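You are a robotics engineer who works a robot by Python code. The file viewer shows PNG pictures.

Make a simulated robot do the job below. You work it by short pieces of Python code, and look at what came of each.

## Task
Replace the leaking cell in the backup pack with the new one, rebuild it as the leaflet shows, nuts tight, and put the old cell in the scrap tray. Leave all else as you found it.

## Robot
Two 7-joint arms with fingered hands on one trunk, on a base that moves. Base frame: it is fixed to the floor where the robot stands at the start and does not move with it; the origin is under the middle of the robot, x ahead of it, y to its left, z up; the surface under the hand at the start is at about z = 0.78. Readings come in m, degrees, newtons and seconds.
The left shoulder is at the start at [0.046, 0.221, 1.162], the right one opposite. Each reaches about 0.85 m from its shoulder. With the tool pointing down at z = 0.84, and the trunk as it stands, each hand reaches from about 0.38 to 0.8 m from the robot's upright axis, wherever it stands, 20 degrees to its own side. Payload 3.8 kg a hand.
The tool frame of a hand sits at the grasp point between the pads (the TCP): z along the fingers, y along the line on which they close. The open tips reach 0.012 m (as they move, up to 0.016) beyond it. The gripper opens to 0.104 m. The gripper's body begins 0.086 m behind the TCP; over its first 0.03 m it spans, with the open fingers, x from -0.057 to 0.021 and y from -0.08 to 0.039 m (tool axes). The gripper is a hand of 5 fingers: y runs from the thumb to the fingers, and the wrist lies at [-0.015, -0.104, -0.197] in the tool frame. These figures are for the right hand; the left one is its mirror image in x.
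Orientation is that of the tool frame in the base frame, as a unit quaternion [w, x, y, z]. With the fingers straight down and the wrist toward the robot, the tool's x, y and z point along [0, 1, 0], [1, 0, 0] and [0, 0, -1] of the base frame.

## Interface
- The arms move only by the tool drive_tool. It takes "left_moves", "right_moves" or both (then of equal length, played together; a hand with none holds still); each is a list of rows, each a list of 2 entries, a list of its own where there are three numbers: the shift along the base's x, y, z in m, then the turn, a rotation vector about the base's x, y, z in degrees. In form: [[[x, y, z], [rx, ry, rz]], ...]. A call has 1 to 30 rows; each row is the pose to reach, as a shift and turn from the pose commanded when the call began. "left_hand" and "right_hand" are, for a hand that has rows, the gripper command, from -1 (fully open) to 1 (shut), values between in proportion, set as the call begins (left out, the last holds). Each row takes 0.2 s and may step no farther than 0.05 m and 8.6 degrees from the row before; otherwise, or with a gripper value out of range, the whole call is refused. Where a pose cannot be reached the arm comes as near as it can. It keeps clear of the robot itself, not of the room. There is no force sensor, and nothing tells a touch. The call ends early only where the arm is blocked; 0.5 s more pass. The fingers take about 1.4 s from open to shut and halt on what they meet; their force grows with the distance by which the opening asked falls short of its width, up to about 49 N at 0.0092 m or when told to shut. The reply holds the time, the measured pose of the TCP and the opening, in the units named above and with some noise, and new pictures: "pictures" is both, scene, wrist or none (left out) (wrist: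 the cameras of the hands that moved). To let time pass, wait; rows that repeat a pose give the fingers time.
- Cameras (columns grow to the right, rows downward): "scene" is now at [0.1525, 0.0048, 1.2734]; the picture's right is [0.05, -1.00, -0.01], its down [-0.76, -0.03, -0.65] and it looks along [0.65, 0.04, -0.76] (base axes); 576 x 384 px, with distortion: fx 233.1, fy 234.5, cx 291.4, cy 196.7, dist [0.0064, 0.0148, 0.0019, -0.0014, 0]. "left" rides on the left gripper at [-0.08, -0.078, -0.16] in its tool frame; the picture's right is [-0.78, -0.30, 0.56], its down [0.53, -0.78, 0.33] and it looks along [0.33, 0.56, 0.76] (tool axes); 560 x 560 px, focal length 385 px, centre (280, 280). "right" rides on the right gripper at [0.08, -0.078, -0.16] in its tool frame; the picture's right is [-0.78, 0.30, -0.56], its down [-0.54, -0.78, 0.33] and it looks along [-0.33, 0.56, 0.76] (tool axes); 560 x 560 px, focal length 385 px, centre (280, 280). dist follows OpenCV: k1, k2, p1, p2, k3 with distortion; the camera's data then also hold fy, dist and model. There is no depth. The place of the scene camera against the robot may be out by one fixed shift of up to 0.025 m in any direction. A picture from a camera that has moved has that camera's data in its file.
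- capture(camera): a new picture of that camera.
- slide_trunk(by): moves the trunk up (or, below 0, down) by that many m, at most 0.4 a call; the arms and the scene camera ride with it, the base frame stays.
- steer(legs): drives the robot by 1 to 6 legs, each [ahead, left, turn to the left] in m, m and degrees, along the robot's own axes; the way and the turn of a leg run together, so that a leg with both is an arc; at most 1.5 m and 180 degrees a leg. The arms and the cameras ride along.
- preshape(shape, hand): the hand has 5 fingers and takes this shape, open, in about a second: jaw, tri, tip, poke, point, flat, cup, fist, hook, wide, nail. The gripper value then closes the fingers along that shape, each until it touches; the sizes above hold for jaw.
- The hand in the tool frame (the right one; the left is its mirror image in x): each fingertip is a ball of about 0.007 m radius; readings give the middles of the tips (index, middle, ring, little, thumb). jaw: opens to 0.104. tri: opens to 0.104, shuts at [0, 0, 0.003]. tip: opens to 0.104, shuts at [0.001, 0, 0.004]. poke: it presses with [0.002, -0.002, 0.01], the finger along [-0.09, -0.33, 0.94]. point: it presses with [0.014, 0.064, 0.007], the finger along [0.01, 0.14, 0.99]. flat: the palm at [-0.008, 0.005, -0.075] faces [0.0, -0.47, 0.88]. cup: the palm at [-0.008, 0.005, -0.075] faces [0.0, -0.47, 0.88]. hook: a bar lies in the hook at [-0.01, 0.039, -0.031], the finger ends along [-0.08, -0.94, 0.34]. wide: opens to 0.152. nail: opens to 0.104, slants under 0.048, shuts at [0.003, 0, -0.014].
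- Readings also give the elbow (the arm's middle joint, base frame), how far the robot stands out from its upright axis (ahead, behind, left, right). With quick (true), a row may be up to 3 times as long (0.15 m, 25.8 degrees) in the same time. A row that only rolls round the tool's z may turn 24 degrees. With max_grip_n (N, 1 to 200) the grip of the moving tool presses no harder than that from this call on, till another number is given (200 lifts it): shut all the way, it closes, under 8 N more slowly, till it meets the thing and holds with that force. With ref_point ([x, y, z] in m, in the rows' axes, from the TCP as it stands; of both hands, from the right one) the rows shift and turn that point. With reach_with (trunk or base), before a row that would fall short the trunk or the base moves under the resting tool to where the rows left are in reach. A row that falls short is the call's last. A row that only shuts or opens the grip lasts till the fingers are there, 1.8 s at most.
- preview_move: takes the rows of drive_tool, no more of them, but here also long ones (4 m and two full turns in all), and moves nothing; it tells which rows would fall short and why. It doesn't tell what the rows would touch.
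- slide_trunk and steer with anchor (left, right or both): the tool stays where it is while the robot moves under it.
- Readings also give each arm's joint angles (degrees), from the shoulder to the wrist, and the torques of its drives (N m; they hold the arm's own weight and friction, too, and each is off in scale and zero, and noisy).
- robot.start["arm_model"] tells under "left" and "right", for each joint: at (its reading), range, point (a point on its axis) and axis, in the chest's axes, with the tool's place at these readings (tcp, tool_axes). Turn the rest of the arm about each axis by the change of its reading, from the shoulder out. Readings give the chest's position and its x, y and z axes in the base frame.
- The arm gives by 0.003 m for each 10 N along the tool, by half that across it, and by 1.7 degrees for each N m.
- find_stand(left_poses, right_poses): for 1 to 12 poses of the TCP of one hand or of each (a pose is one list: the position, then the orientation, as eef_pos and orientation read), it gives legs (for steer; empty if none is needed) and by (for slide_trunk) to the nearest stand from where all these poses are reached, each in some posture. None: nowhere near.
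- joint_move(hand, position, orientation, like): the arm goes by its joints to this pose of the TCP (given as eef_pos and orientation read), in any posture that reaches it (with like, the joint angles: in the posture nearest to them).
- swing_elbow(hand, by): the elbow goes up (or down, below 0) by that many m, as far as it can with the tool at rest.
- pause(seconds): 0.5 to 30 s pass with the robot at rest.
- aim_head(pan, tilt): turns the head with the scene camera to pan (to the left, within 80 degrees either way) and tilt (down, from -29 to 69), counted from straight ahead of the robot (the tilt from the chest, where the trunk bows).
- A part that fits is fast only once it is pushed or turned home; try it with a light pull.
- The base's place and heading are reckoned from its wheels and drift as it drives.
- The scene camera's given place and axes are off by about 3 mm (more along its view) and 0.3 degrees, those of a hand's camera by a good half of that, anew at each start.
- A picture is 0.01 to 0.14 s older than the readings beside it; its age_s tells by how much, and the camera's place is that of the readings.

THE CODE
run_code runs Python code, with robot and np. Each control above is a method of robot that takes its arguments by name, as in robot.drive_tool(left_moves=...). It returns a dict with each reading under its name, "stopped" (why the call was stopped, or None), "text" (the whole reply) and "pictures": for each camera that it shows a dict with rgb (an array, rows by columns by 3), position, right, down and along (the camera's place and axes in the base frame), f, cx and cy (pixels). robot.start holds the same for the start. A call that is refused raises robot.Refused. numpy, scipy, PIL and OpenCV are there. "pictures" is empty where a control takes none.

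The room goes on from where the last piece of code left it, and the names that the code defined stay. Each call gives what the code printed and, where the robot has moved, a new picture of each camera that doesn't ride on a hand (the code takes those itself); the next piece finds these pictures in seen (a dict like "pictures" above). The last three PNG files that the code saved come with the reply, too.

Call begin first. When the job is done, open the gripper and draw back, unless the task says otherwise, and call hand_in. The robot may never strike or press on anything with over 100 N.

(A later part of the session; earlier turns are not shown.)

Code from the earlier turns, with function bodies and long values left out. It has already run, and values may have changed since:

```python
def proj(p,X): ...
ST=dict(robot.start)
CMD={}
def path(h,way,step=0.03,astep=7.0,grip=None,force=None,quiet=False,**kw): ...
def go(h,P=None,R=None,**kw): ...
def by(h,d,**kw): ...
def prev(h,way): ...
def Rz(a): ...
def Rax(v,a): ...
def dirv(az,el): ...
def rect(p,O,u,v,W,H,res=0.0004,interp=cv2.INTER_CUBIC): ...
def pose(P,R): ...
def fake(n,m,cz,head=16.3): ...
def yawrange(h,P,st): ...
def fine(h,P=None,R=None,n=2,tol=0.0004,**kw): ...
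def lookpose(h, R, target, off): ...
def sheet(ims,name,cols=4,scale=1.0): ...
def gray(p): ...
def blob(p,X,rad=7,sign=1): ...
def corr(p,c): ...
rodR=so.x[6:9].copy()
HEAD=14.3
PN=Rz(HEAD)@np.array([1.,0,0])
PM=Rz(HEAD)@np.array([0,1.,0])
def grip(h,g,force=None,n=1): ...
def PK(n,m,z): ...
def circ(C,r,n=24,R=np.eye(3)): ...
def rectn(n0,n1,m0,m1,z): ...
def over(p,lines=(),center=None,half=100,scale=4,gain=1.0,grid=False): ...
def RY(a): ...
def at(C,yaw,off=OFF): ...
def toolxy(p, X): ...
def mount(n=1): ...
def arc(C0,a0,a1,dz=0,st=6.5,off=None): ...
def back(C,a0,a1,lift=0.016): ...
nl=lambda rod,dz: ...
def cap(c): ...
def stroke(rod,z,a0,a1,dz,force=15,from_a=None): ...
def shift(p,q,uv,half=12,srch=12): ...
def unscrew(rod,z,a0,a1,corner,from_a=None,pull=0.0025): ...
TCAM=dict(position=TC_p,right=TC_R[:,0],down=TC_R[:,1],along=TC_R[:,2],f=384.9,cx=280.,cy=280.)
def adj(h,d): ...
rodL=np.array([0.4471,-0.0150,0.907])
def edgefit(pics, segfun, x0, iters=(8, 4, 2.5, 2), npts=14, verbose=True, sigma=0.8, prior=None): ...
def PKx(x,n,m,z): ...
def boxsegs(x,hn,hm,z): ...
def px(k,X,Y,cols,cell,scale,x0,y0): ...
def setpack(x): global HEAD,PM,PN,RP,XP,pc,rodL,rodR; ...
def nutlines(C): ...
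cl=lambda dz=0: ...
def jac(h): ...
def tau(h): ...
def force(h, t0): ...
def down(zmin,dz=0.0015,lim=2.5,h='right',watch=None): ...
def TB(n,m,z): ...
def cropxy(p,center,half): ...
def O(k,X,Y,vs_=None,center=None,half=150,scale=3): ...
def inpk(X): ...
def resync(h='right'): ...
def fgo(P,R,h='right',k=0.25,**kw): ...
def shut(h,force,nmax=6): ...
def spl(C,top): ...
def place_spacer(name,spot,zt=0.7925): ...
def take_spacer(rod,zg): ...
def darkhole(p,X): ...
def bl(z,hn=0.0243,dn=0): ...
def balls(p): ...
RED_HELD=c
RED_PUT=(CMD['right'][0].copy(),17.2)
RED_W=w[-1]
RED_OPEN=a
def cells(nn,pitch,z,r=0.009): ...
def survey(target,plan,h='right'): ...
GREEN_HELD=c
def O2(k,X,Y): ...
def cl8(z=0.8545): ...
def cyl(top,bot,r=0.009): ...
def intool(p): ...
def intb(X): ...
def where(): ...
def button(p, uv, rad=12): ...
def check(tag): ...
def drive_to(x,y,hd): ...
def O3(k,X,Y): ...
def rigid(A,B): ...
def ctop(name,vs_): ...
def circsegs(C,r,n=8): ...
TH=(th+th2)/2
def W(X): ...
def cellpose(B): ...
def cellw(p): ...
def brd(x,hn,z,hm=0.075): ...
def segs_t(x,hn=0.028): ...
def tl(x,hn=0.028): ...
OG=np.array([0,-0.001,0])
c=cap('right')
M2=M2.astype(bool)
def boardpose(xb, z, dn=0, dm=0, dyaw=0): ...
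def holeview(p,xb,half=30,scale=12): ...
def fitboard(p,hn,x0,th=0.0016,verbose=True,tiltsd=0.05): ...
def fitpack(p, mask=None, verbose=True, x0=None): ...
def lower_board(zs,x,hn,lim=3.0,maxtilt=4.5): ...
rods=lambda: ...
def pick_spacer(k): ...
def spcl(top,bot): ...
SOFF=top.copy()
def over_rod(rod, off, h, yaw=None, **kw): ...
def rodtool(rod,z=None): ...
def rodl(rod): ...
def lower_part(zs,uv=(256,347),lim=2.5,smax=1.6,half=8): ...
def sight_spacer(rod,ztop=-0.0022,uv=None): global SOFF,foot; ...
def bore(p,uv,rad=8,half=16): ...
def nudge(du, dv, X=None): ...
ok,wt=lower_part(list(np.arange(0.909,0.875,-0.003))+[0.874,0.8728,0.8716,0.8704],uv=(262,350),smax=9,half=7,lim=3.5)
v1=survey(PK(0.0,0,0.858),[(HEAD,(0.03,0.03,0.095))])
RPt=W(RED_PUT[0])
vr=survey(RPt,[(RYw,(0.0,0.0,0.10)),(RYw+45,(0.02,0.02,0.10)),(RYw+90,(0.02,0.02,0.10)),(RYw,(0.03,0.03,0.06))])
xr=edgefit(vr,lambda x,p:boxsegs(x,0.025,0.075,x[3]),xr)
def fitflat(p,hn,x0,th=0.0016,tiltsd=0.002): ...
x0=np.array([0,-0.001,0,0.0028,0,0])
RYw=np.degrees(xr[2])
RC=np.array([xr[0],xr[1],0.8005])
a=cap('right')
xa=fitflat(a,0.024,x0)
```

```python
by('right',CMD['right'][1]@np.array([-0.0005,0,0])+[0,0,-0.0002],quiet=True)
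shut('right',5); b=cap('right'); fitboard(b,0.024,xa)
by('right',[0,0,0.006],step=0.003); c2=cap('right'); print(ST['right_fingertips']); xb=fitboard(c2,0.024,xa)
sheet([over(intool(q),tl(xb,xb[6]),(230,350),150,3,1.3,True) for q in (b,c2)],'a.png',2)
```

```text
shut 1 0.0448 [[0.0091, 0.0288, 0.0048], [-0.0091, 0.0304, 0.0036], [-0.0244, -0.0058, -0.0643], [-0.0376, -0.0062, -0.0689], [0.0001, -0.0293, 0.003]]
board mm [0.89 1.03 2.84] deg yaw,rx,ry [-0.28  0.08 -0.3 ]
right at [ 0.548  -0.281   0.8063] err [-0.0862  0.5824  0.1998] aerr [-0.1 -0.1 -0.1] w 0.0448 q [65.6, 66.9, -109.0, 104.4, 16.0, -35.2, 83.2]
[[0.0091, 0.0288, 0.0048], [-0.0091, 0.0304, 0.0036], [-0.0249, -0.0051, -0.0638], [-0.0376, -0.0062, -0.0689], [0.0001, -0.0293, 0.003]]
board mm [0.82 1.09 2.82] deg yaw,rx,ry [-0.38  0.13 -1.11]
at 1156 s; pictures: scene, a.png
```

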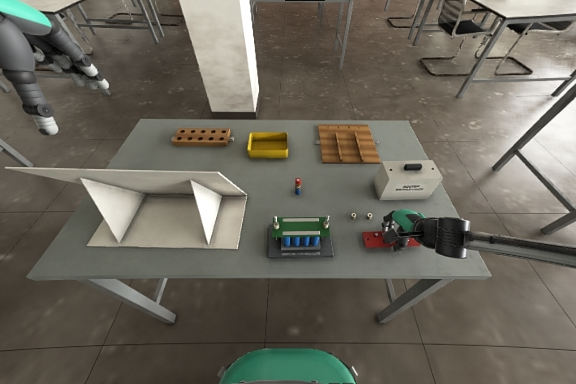

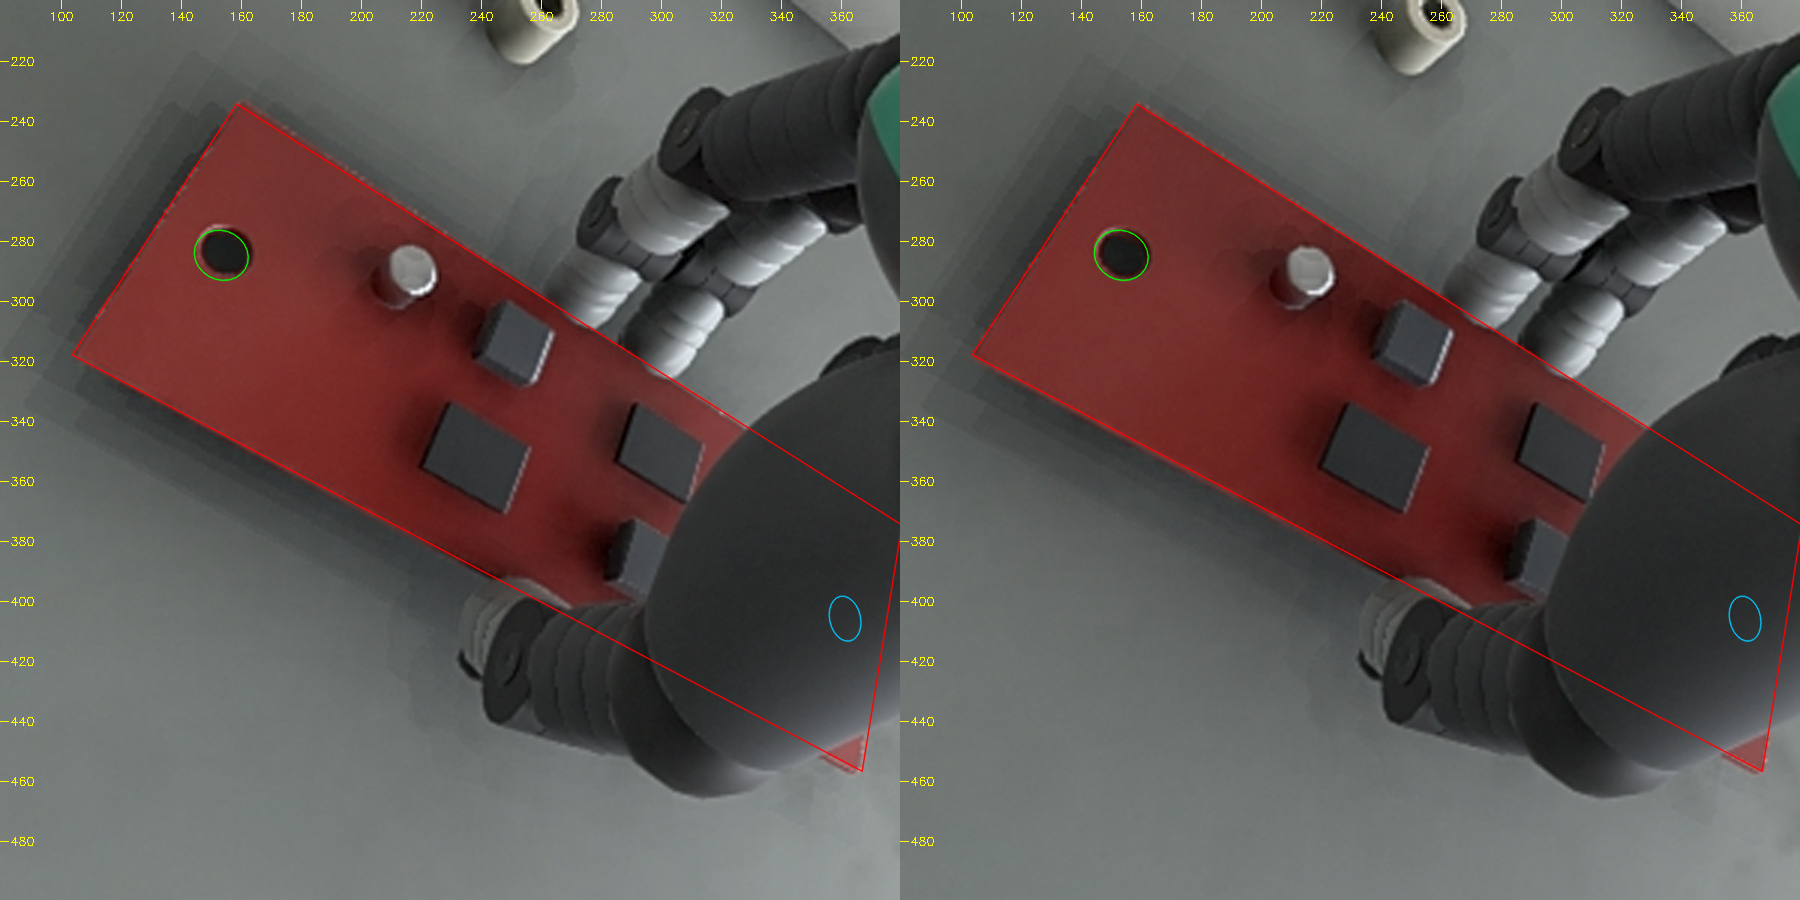

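```python
setpack(XP+np.r_[(0.0009*PN+0.0005*PM)[:2],0])
by('right',[0,0,0.03],step=0.008,quiet=True); fgo(CMD['right'][0]*[1,1,0]+[0,0,0.95],CMD['right'][1],step=0.02,quiet=True)
xb=fitboard(cap('right'),0.024,xb)
P,R=boardpose(xb,0.945); fgo(P,R,step=0.02,quiet=True); xb=fitboard(cap('right'),0.024,xb)
fgo(*boardpose(xb,0.925),step=0.008,quiet=True); xb=(xb+fitboard(cap('right'),0.024,xb))/2
fgo(*boardpose(xb,0.912),step=0.008); a=cap('right'); xb2=fitboard(a,0.024,xb)
def holeview(p,xb,half=30,scale=12): return over(intool(p),[tl(xb,xb[6])[1]]+rodl(rodL)[:2],(153,288),half,scale,1.3,True)
def packt(L): P,R=CMD['right']; return [(np.array(l)-P)@R for l in L]
sheet([holeview(a,xb2),over(intool(a),packt([rectn(-0.052,0.052,-0.089,0.089,0.79),rectn(-0.029,0.029,-0.075,0.075,0.859)]),(190,390),150,3,1.5,True)],'a.png',2)
```

```text
pack [ 0.4793 -0.0348] 18.43 rods [ 0.4998 -0.0965  0.907 ] [0.4587 0.0268 0.907 ]
board mm [0.64 1.05 2.83] deg yaw,rx,ry [-0.1   0.12 -1.22]
board mm [0.61 1.09 2.88] deg yaw,rx,ry [-0.21  0.05 -1.4 ]
board mm [0.62 0.94 2.89] deg yaw,rx,ry [-0.12 -0.02 -1.45]
right at [ 0.4776 -0.0359  0.9148] err [-0.8903 -0.1633 -0.0882] aerr [-0.1 -0.1  0.1] w 0.0448 q [75.0, 34.4, -102.7, 112.2, 30.0, -72.8, 91.6]
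board mm [0.63 0.86 2.9 ] deg yaw,rx,ry [-0.02 -0.06 -1.49]
at 1164 s; pictures: scene, a.png
```

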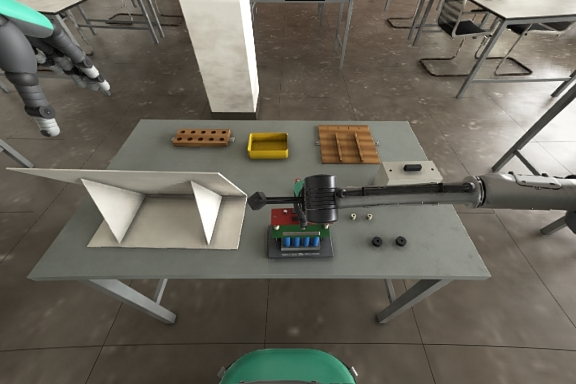

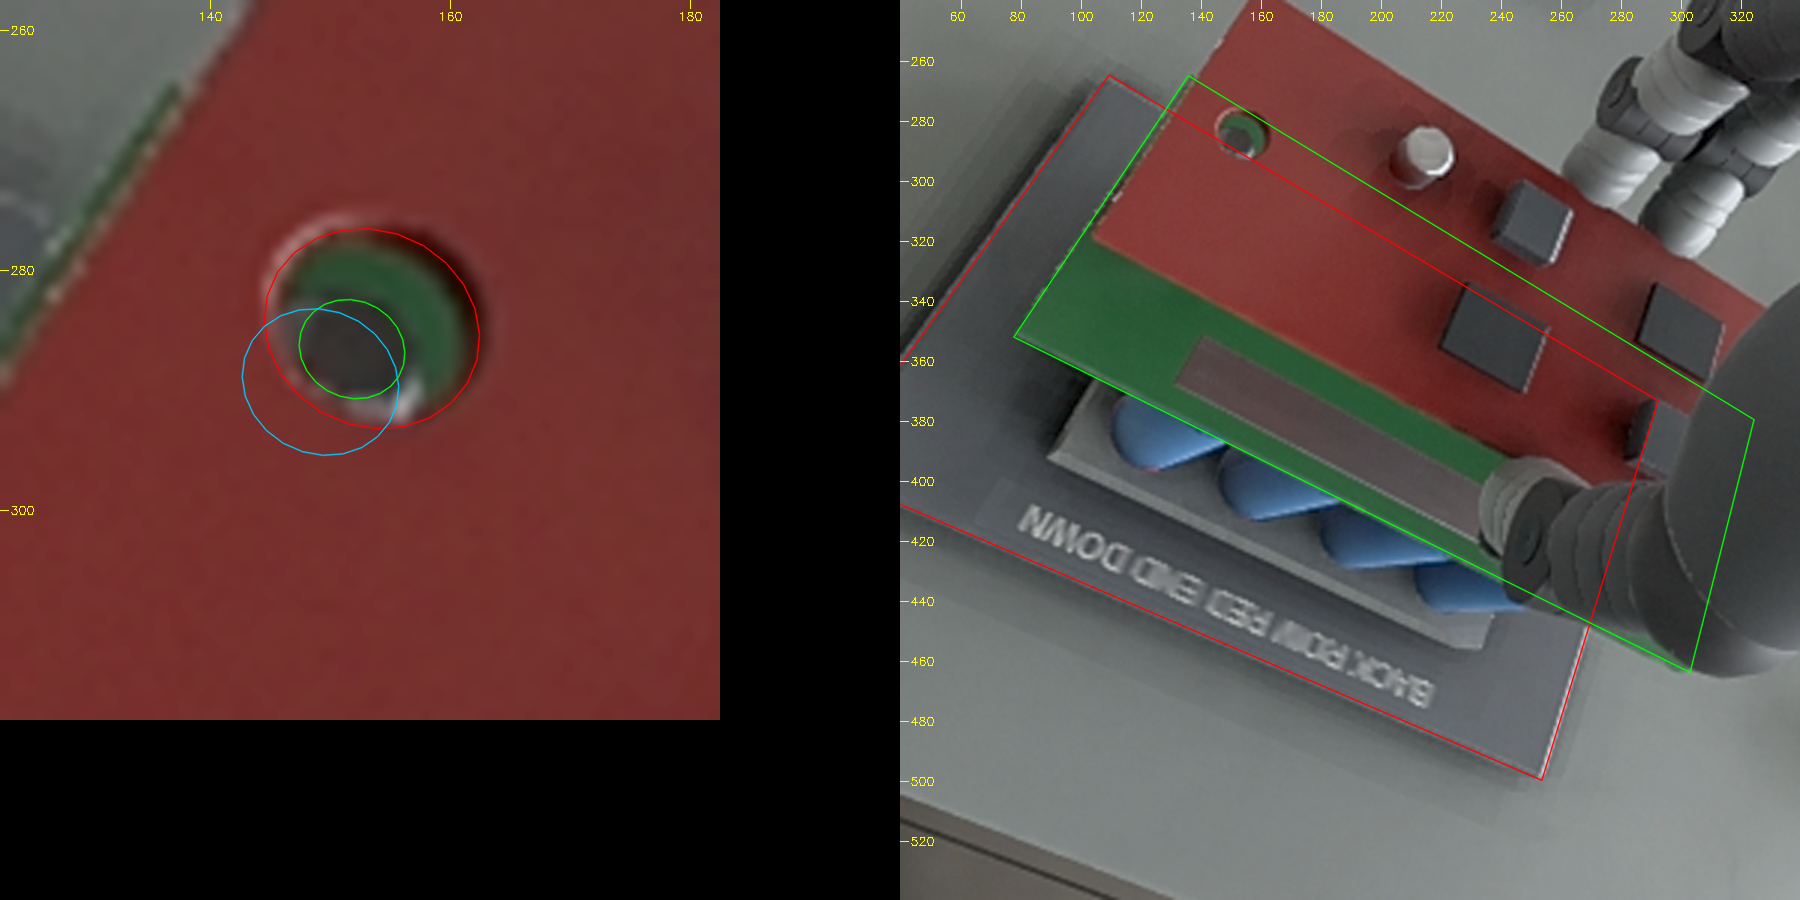

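```python
z0=CMD['right'][0][2]
wt,x_=lower_board(z0-0.0015*np.arange(1,9),xb2,0.024,maxtilt=3.5)
sheet([holeview(p,x_,20,12) for p in wt],'a.png',4)
```

```text
0.9134 F [-0.2 -0.3  0.7] mm [0.6 0.9 2.8] yaw,rx,ry [-0.1 -0.  -1.4] 0.0442
0.9119 F [0.2 0.2 0. ] mm [0.6 0.9 2.8] yaw,rx,ry [-0.4 -0.   2. ] 0.0445
0.9104 F [-0.8 -1.2  2. ] mm [0.6 0.9 2.8] yaw,rx,ry [-0.4 -0.   1.9] 0.0445
0.9089 F [-0.2 -0.5  0.8] mm [0.8 0.8 2.8] yaw,rx,ry [ 0.5 -0.1  0.4] 0.0445
0.9074 F [-0.1 -0.4  0.5] mm [0.7 0.9 2.8] yaw,rx,ry [-0.3 -0.   1.8] 0.0445
0.9059 F [ 0.4  0.2 -0.2] mm [0.4 0.8 2.8] yaw,rx,ry [-0.3  0.   2. ] 0.0446
0.9044 F [ 0.4  0.3 -0.3] mm [0.7 0.6 2.9] yaw,rx,ry [ 0.9 -0.4  0.2] 0.0446
0.9029 F [ 0.4  0.1 -0.5] mm [0.7 0.6 2.9] yaw,rx,ry [ 0.7 -0.4  0.6] 0.0446
at 1168 s; pictures: scene, a.png
```

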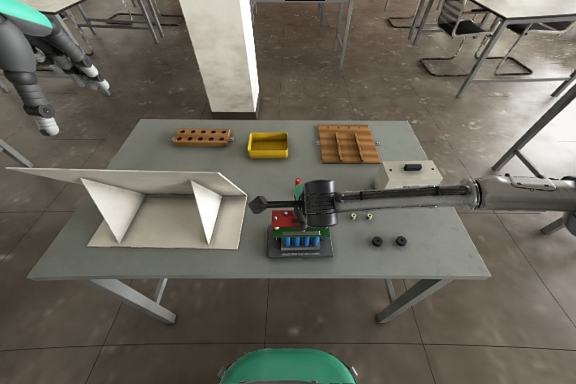

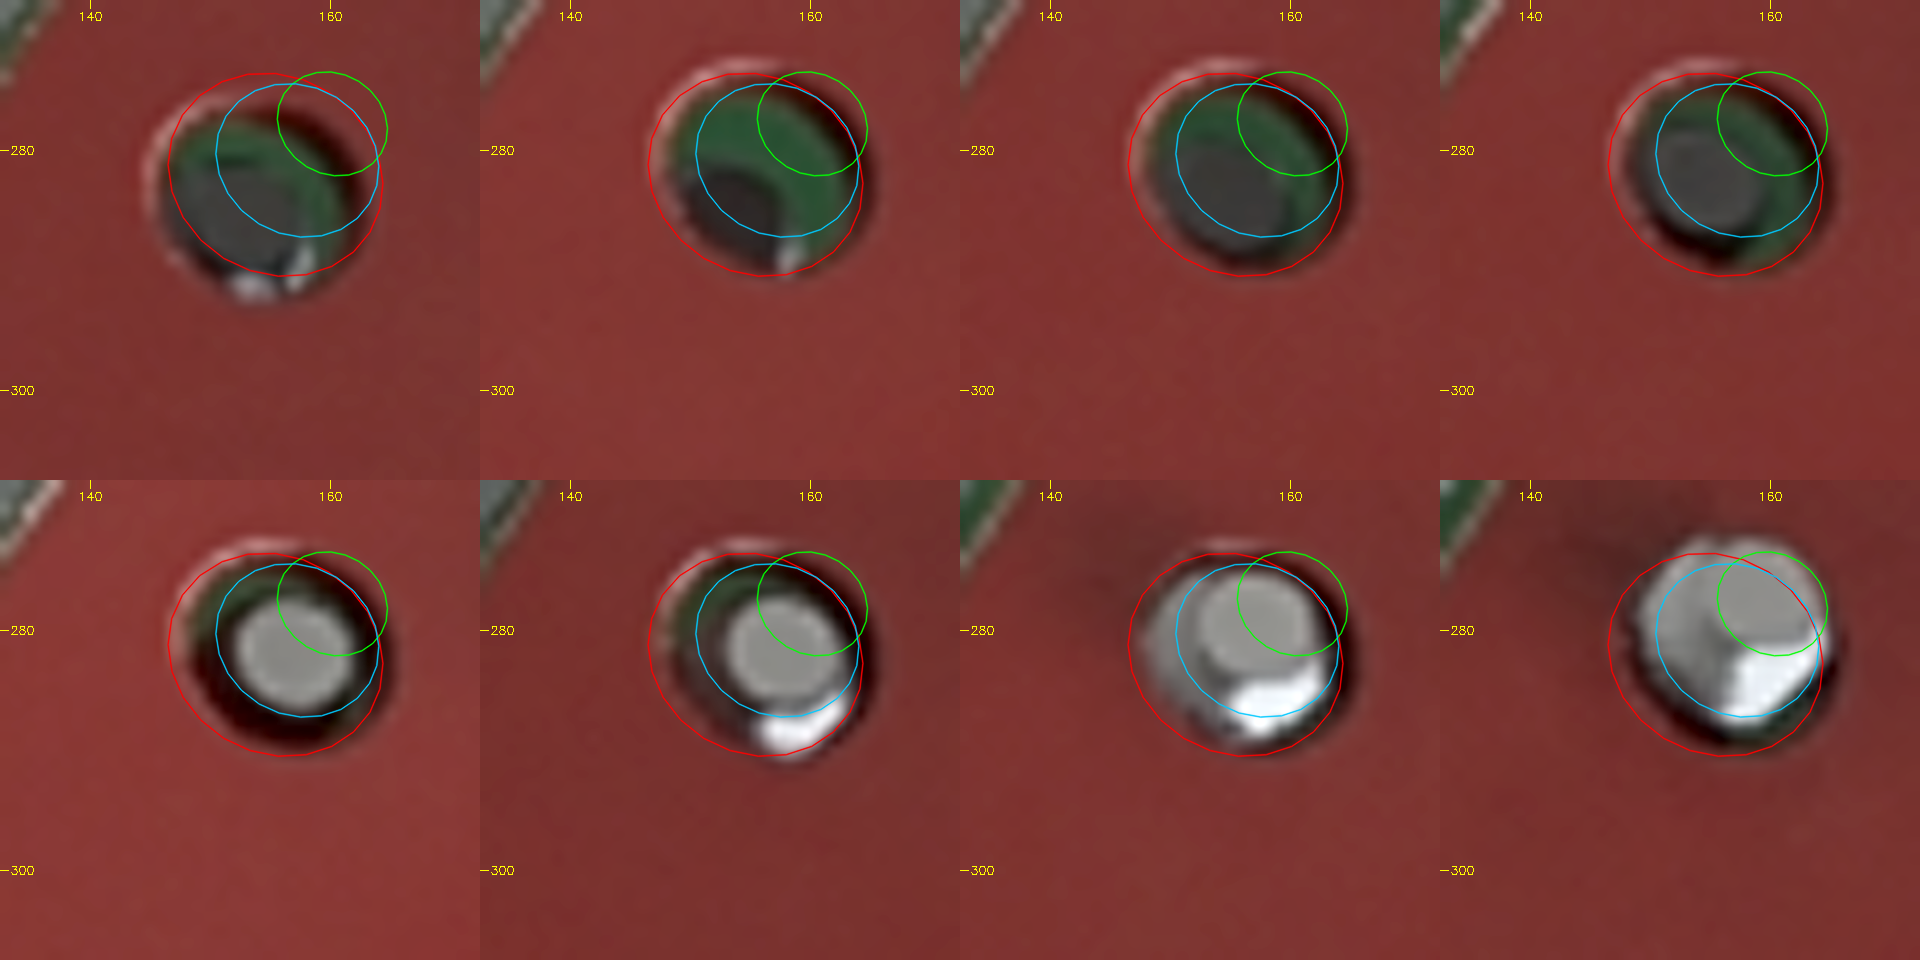

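```python
wt,x_=lower_board(list(np.arange(0.900,0.8835,-0.003))+[0.8825,0.8812,0.880,0.8788],x_,0.024,lim=2.3,maxtilt=4.5)
sheet([over(wt[-1],bl(0.876,0.024),(230,350),150,3,1.3,True),over(cap('scene'),[],PK(0,0,0.86),50,9,1.3)],'a.png',2)
```

```text
0.9 F [-0.3 -0.1  0.3] mm [0.7 0.6 2.8] yaw,rx,ry [ 0.7 -0.2  0.4] 0.0446
0.897 F [-0.1 -0.   0.2] mm [1.1 1.  5.5] yaw,rx,ry [ 2.6 -0.1 -1.9] 0.0446
0.894 F [-0.6 -0.4  1.1] mm [0.7 0.3 2.9] yaw,rx,ry [ 0.9 -0.3  1.1] 0.0446
0.891 F [-0.2 -0.1  0.1] mm [0.7 1.  2.8] yaw,rx,ry [ 0.3  0.1 -0.2] 0.0446
0.888 F [-0.4 -0.2  0.3] mm [0.4 1.  2.8] yaw,rx,ry [-0.3  0.1  2. ] 0.0446
0.885 F [-1.2 -1.   1.2] mm [0.6 1.  2.8] yaw,rx,ry [-0.6  0.1  0.9] 0.0442
0.8825 F [-0.3 -0.1  0.2] mm [0.7 0.9 2.8] yaw,rx,ry [-0.7  0.1  1.4] 0.0441
0.8812 F [-0.3 -0.2  0.3] mm [0.7 0.9 2.8] yaw,rx,ry [-0.5  0.1  0.6] 0.0441
0.88 F [-0.6 -0.2 -0.2] mm [0.7 1.  2.8] yaw,rx,ry [-0.6  0.1  1.3] 0.0441
0.8788 F [-0.6 -0.3  0.3] mm [0.7 0.9 2.8] yaw,rx,ry [-0.5  0.1  0.7] 0.0441
at 1174 s; pictures: scene, a.png
```

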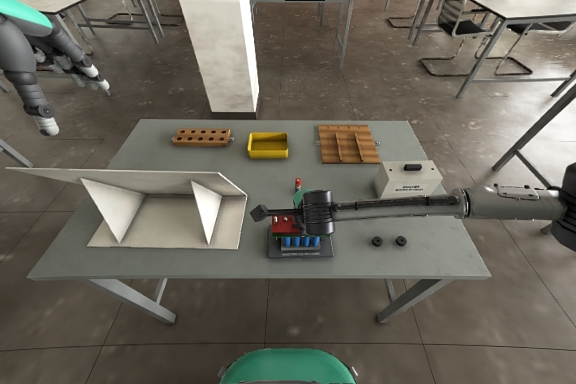

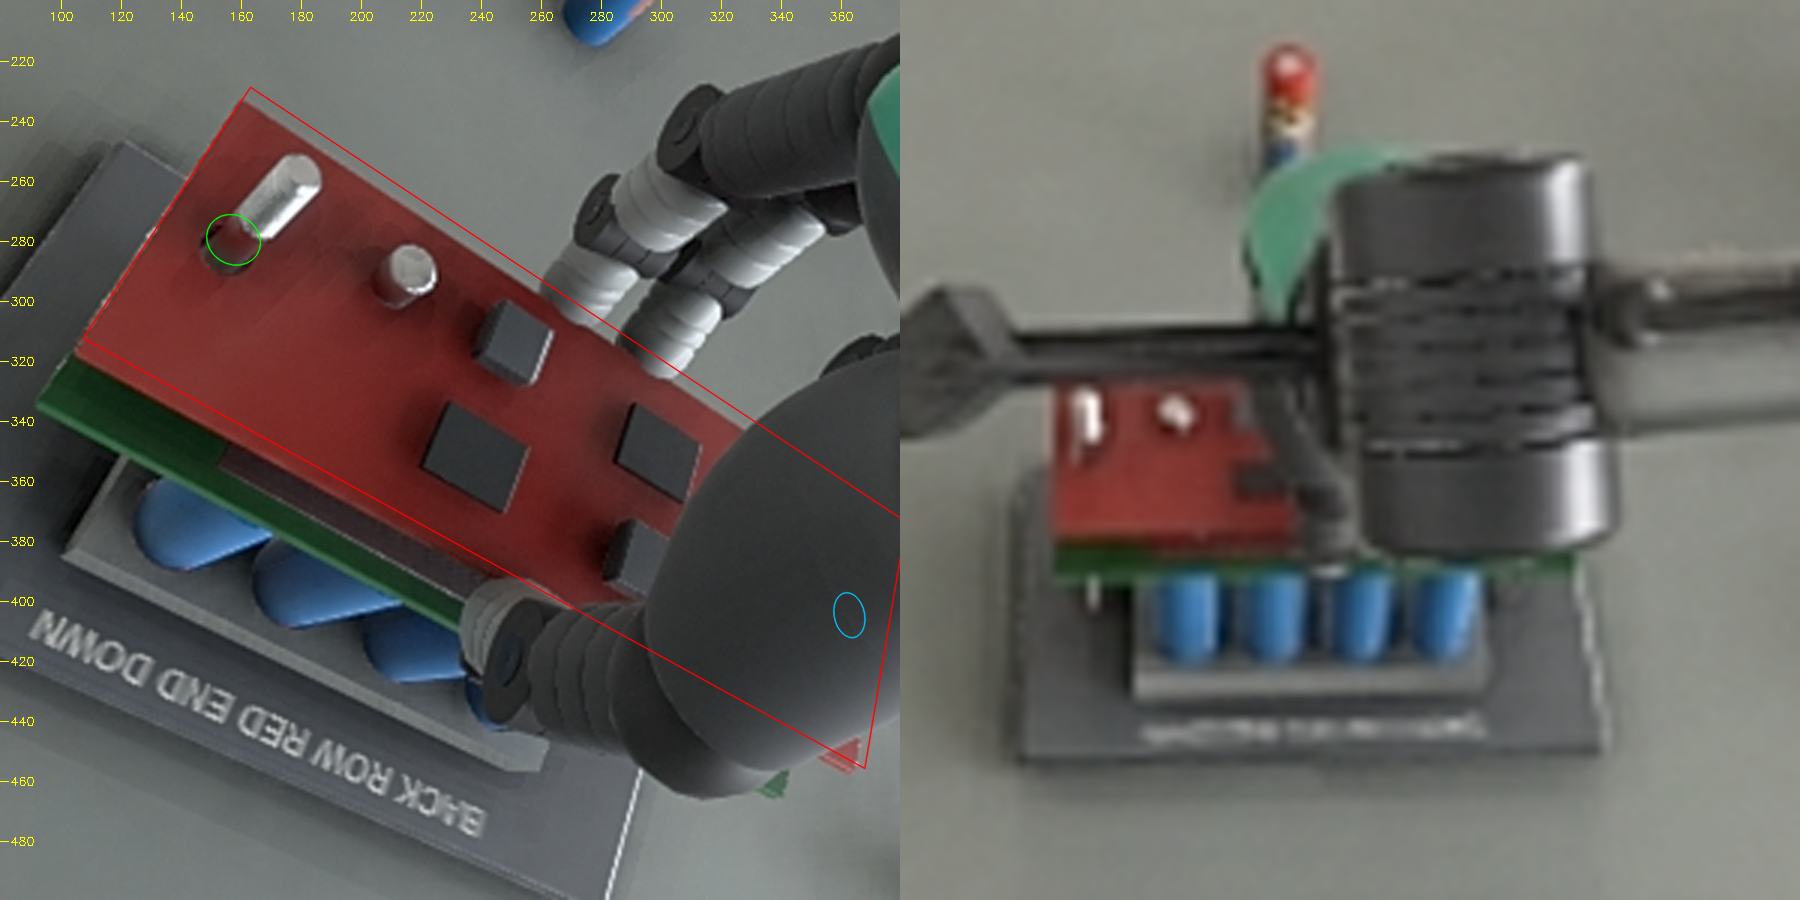

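```python
down(0.8770,dz=0.0009,lim=1.8)
grip('right',-0.12,n=3)
by('right',[0,0,0.02],step=0.007,quiet=True); fgo(CMD['right'][0]*[1,1,0]+[0,0,0.96],RY(HEAD),step=0.02,quiet=True)
grip('right',0.42,n=2)
vs=survey(PK(0.0,0,0.876),[(HEAD,(0.03,0.03,0.08)),(HEAD+95,(0.02,0.03,0.08))])
sheet([over(p,bl(0.876,0.024)+rods(),PK(0,0,0.87),160,3,1.4,True) for p in vs],'a.png',2)
```

```text
z 0.8779 meas 0.879 F [-0.3 -0.4  0.5]
  z 0.877 meas 0.8787 F [-0.3 -0.6 -1.9]
at 1184 s; pictures: scene, a.png
```

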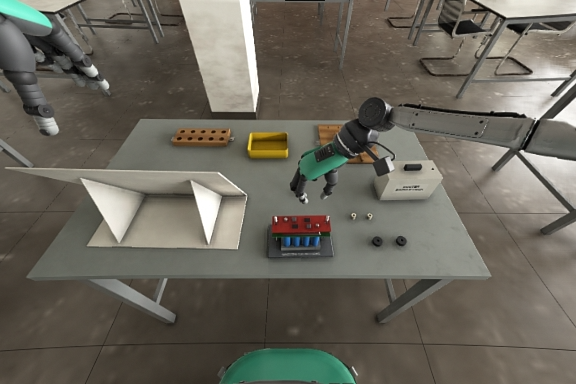

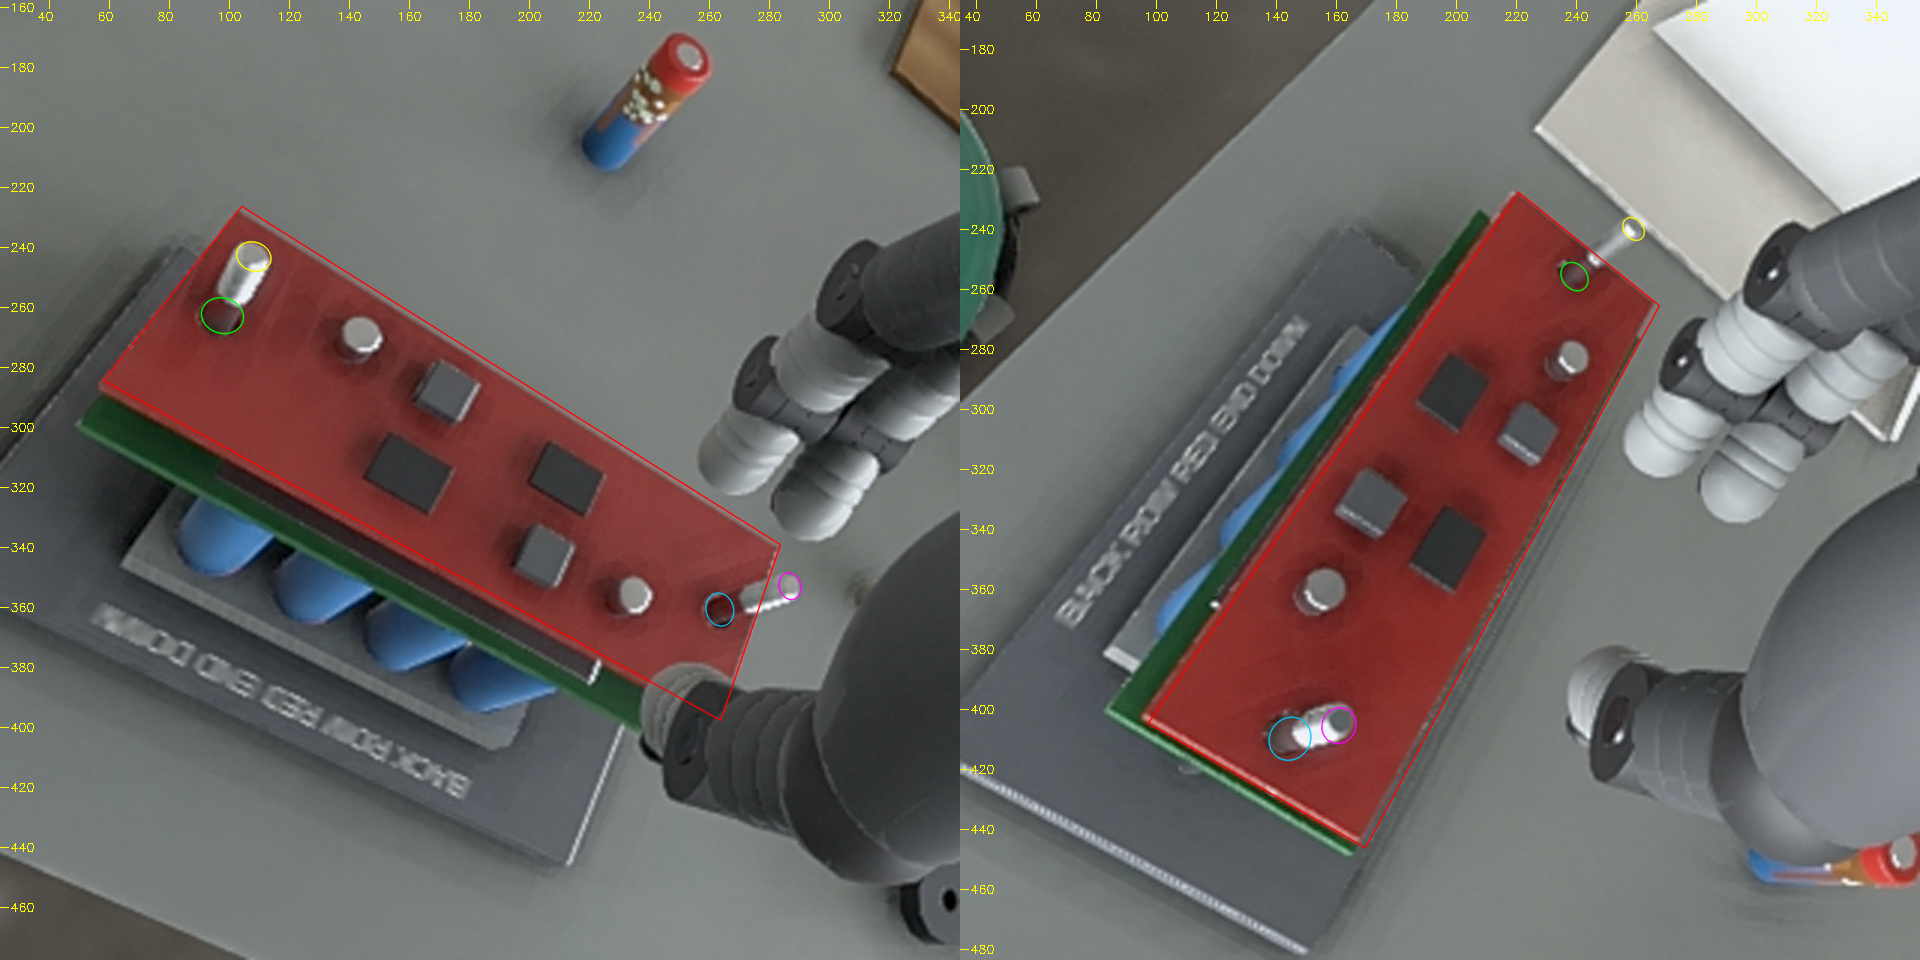

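```python
fgo(CMD['right'][0]*[1,1,0]+[0,0,0.96],RY(HEAD),quiet=True)
OS=np.array([0.0,0.0015,0])
ps=pick_spacer('UR')
sheet([over(x,[],(272,348),30,10,1.6,True) for x in ps],'b.png',3)
sight_spacer(rodR)
```

```text
right at [ 0.604  -0.173   0.7919] err [ 0.7724  0.1324 -0.9   ] aerr [-0.2 -0.   0.1] w 0.0279 q [70.3, 44.1, -111.5, 86.5, 26.0, -37.8, 83.7]
shut 2 0.0037 [[0.0092, 0.0049, 0.0045], [-0.0088, 0.0119, 0.0034], [-0.0259, -0.0039, -0.067], [-0.0369, -0.0064, -0.0703], [0.0002, -0.0094, 0.0027]]
[[0.0094, 0.0062, 0.0045], [-0.0088, 0.0119, 0.0034], [-0.0259, -0.0039, -0.067], [-0.0368, -0.0052, -0.0704], [0.0002, -0.0094, 0.0027]]
[array([273.6157, 349.628 ]), array([280.8471, 347.4592]), array([280.435 , 347.7652])]
[280.4978 347.6234] [280.4448 347.4884]
right at [ 0.4952 -0.0963  0.9223] err [-0.0938 -0.6392 -0.7   ] aerr [0.3 0.2 0.1] w 0.0036 q [83.6, 45.5, -110.7, 118.6, 31.8, -65.4, 91.5]
[-0.0022  0.004  -0.0022]
at 1202 s; pictures: scene, b.png, a.png
```

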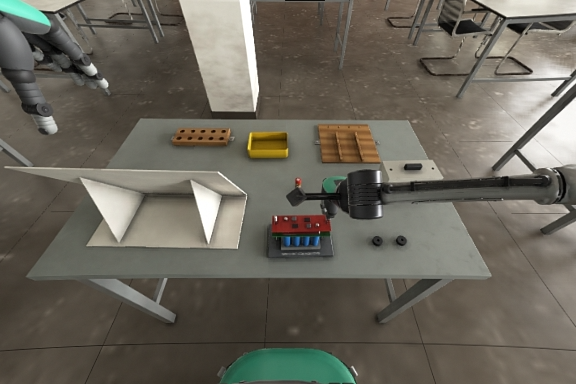

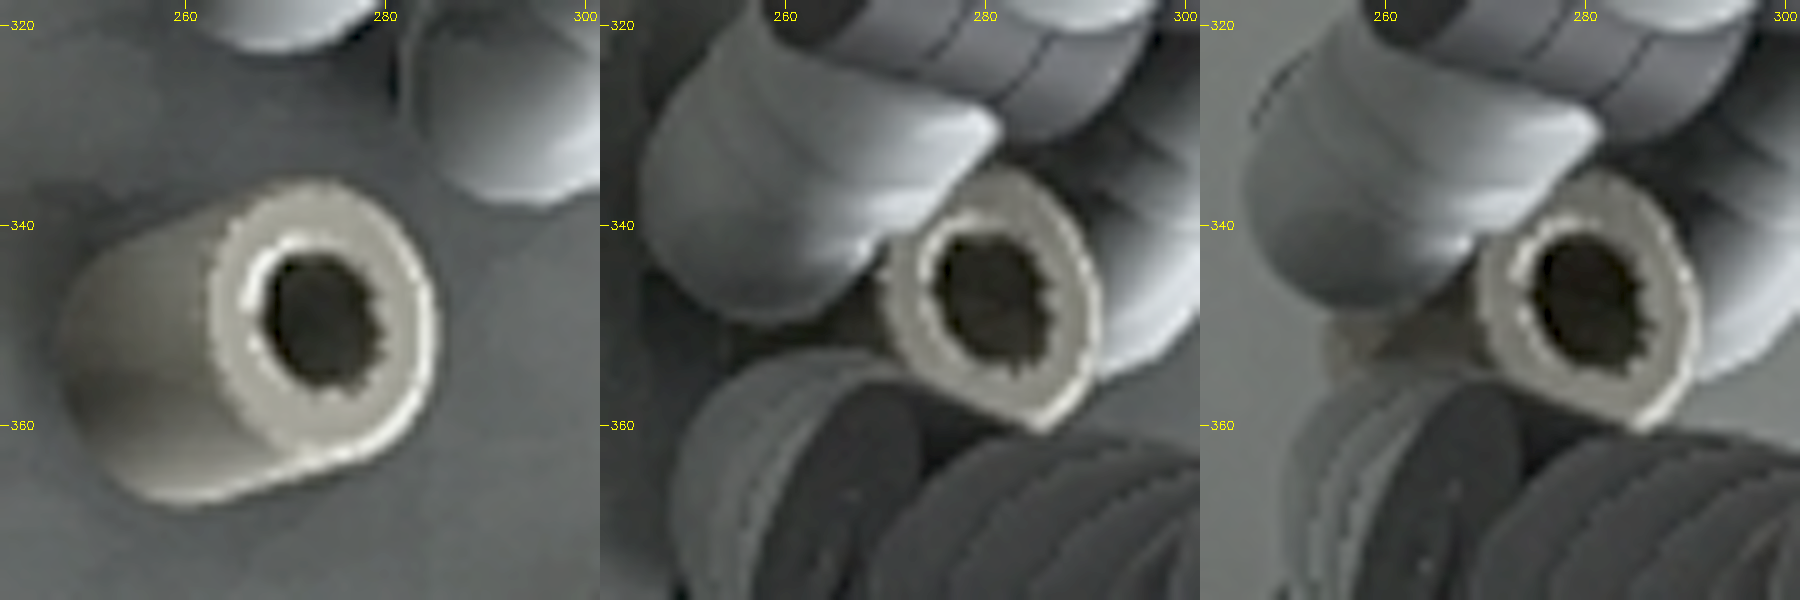

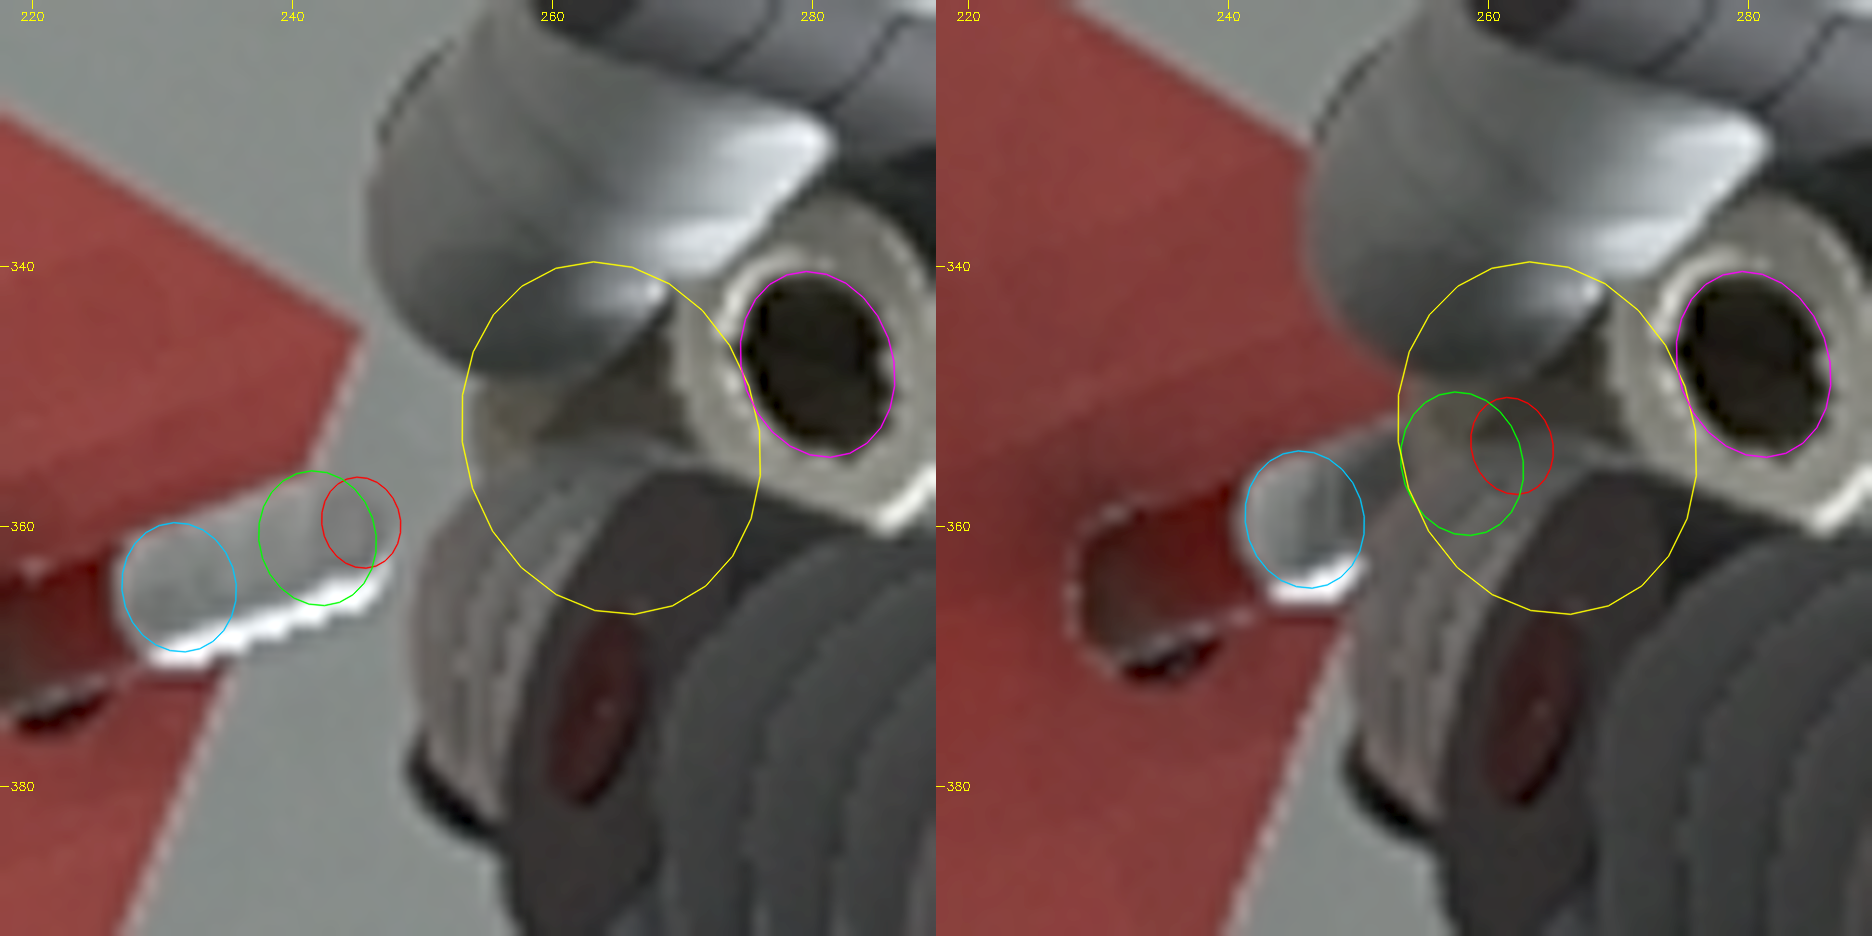

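```python
nudge(-0.3,0.5)
def seat_spacer(zend):
    z0=CMD['right'][0][2]
    ok,wt=lower_part(z0-0.0015*np.arange(1,8),uv=tuple(proj(TCAM,SOFF)-[3,0]),smax=2.0)
    if ok:
        grip('right',1,force=3,n=1)
        ok,w2=lower_part(list(np.arange(0.909,zend+0.004,-0.003))+[zend+0.003,zend+0.002,zend+0.001,zend],uv=(262,350),smax=9,half=7,lim=3.2); wt=wt[::3]+w2
    sheet([over(x,[],(275,350),40,5,1.5,True) for x in wt[-16:]],'a.png',4)
    return ok
seat_spacer(0.8872)
```

```text
nudge n,m -0.34 0.07
0.9213 F [ 0.2  0.2 -0.1] shift [-0. -0.] 1.0 0.0036
0.9198 F [ 0.8  0.8 -1.2] shift [ 0. -0.] 1.0 0.0036
0.9183 F [ 0.8  0.8 -1.3] shift [-0. -0.] 1.0 0.0036
0.9168 F [ 0.1  0.3 -0.4] shift [-0. -0.] 1.0 0.0035
0.9153 F [ 0.4  0.5 -0.8] shift [ 0.9 -0.8] 0.94 0.0034
0.9138 F [ 0.7  0.7 -1.3] shift [ 0.9 -0.8] 0.94 0.0034
0.9123 F [ 0.3  0.2 -0.5] shift [ 0.9 -0.8] 0.94 0.0034
0.909 F [ 0.  -0.2  0.5] shift [-0.1 -0. ] 0.98 0.0039
0.906 F [ 0.5  0.4 -0.8] shift [-0. -0.] 0.99 0.0039
0.903 F [ 0.5  0.6 -1. ] shift [-0. -0.] 0.98 0.0039
0.9 F [ 0.3  0.4 -0.8] shift [-0.  -0.1] 0.97 0.0039
0.897 F [0.  0.1 0.1] shift [-0.8 -0.8] 0.85 0.0038
0.894 F [ 0.3  0.4 -0.8] shift [-1.1 -1.8] 0.66 0.0039
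0.8902 F [ 0.1  0.  -0. ] shift [-1.1 -1.9] 0.59 0.0039
0.8892 F [ 0.6  0.6 -1.2] shift [-1.  -1.8] 0.58 0.0039
0.8882 F [ 0.7  0.8 -1.4] shift [-1.  -1.8] 0.56 0.0039
0.8872 F [ 0.4  0.7 -2.3] shift [-1.  -1.8] 0.58 0.0039
at 1213 s; pictures: scene, a.png
```

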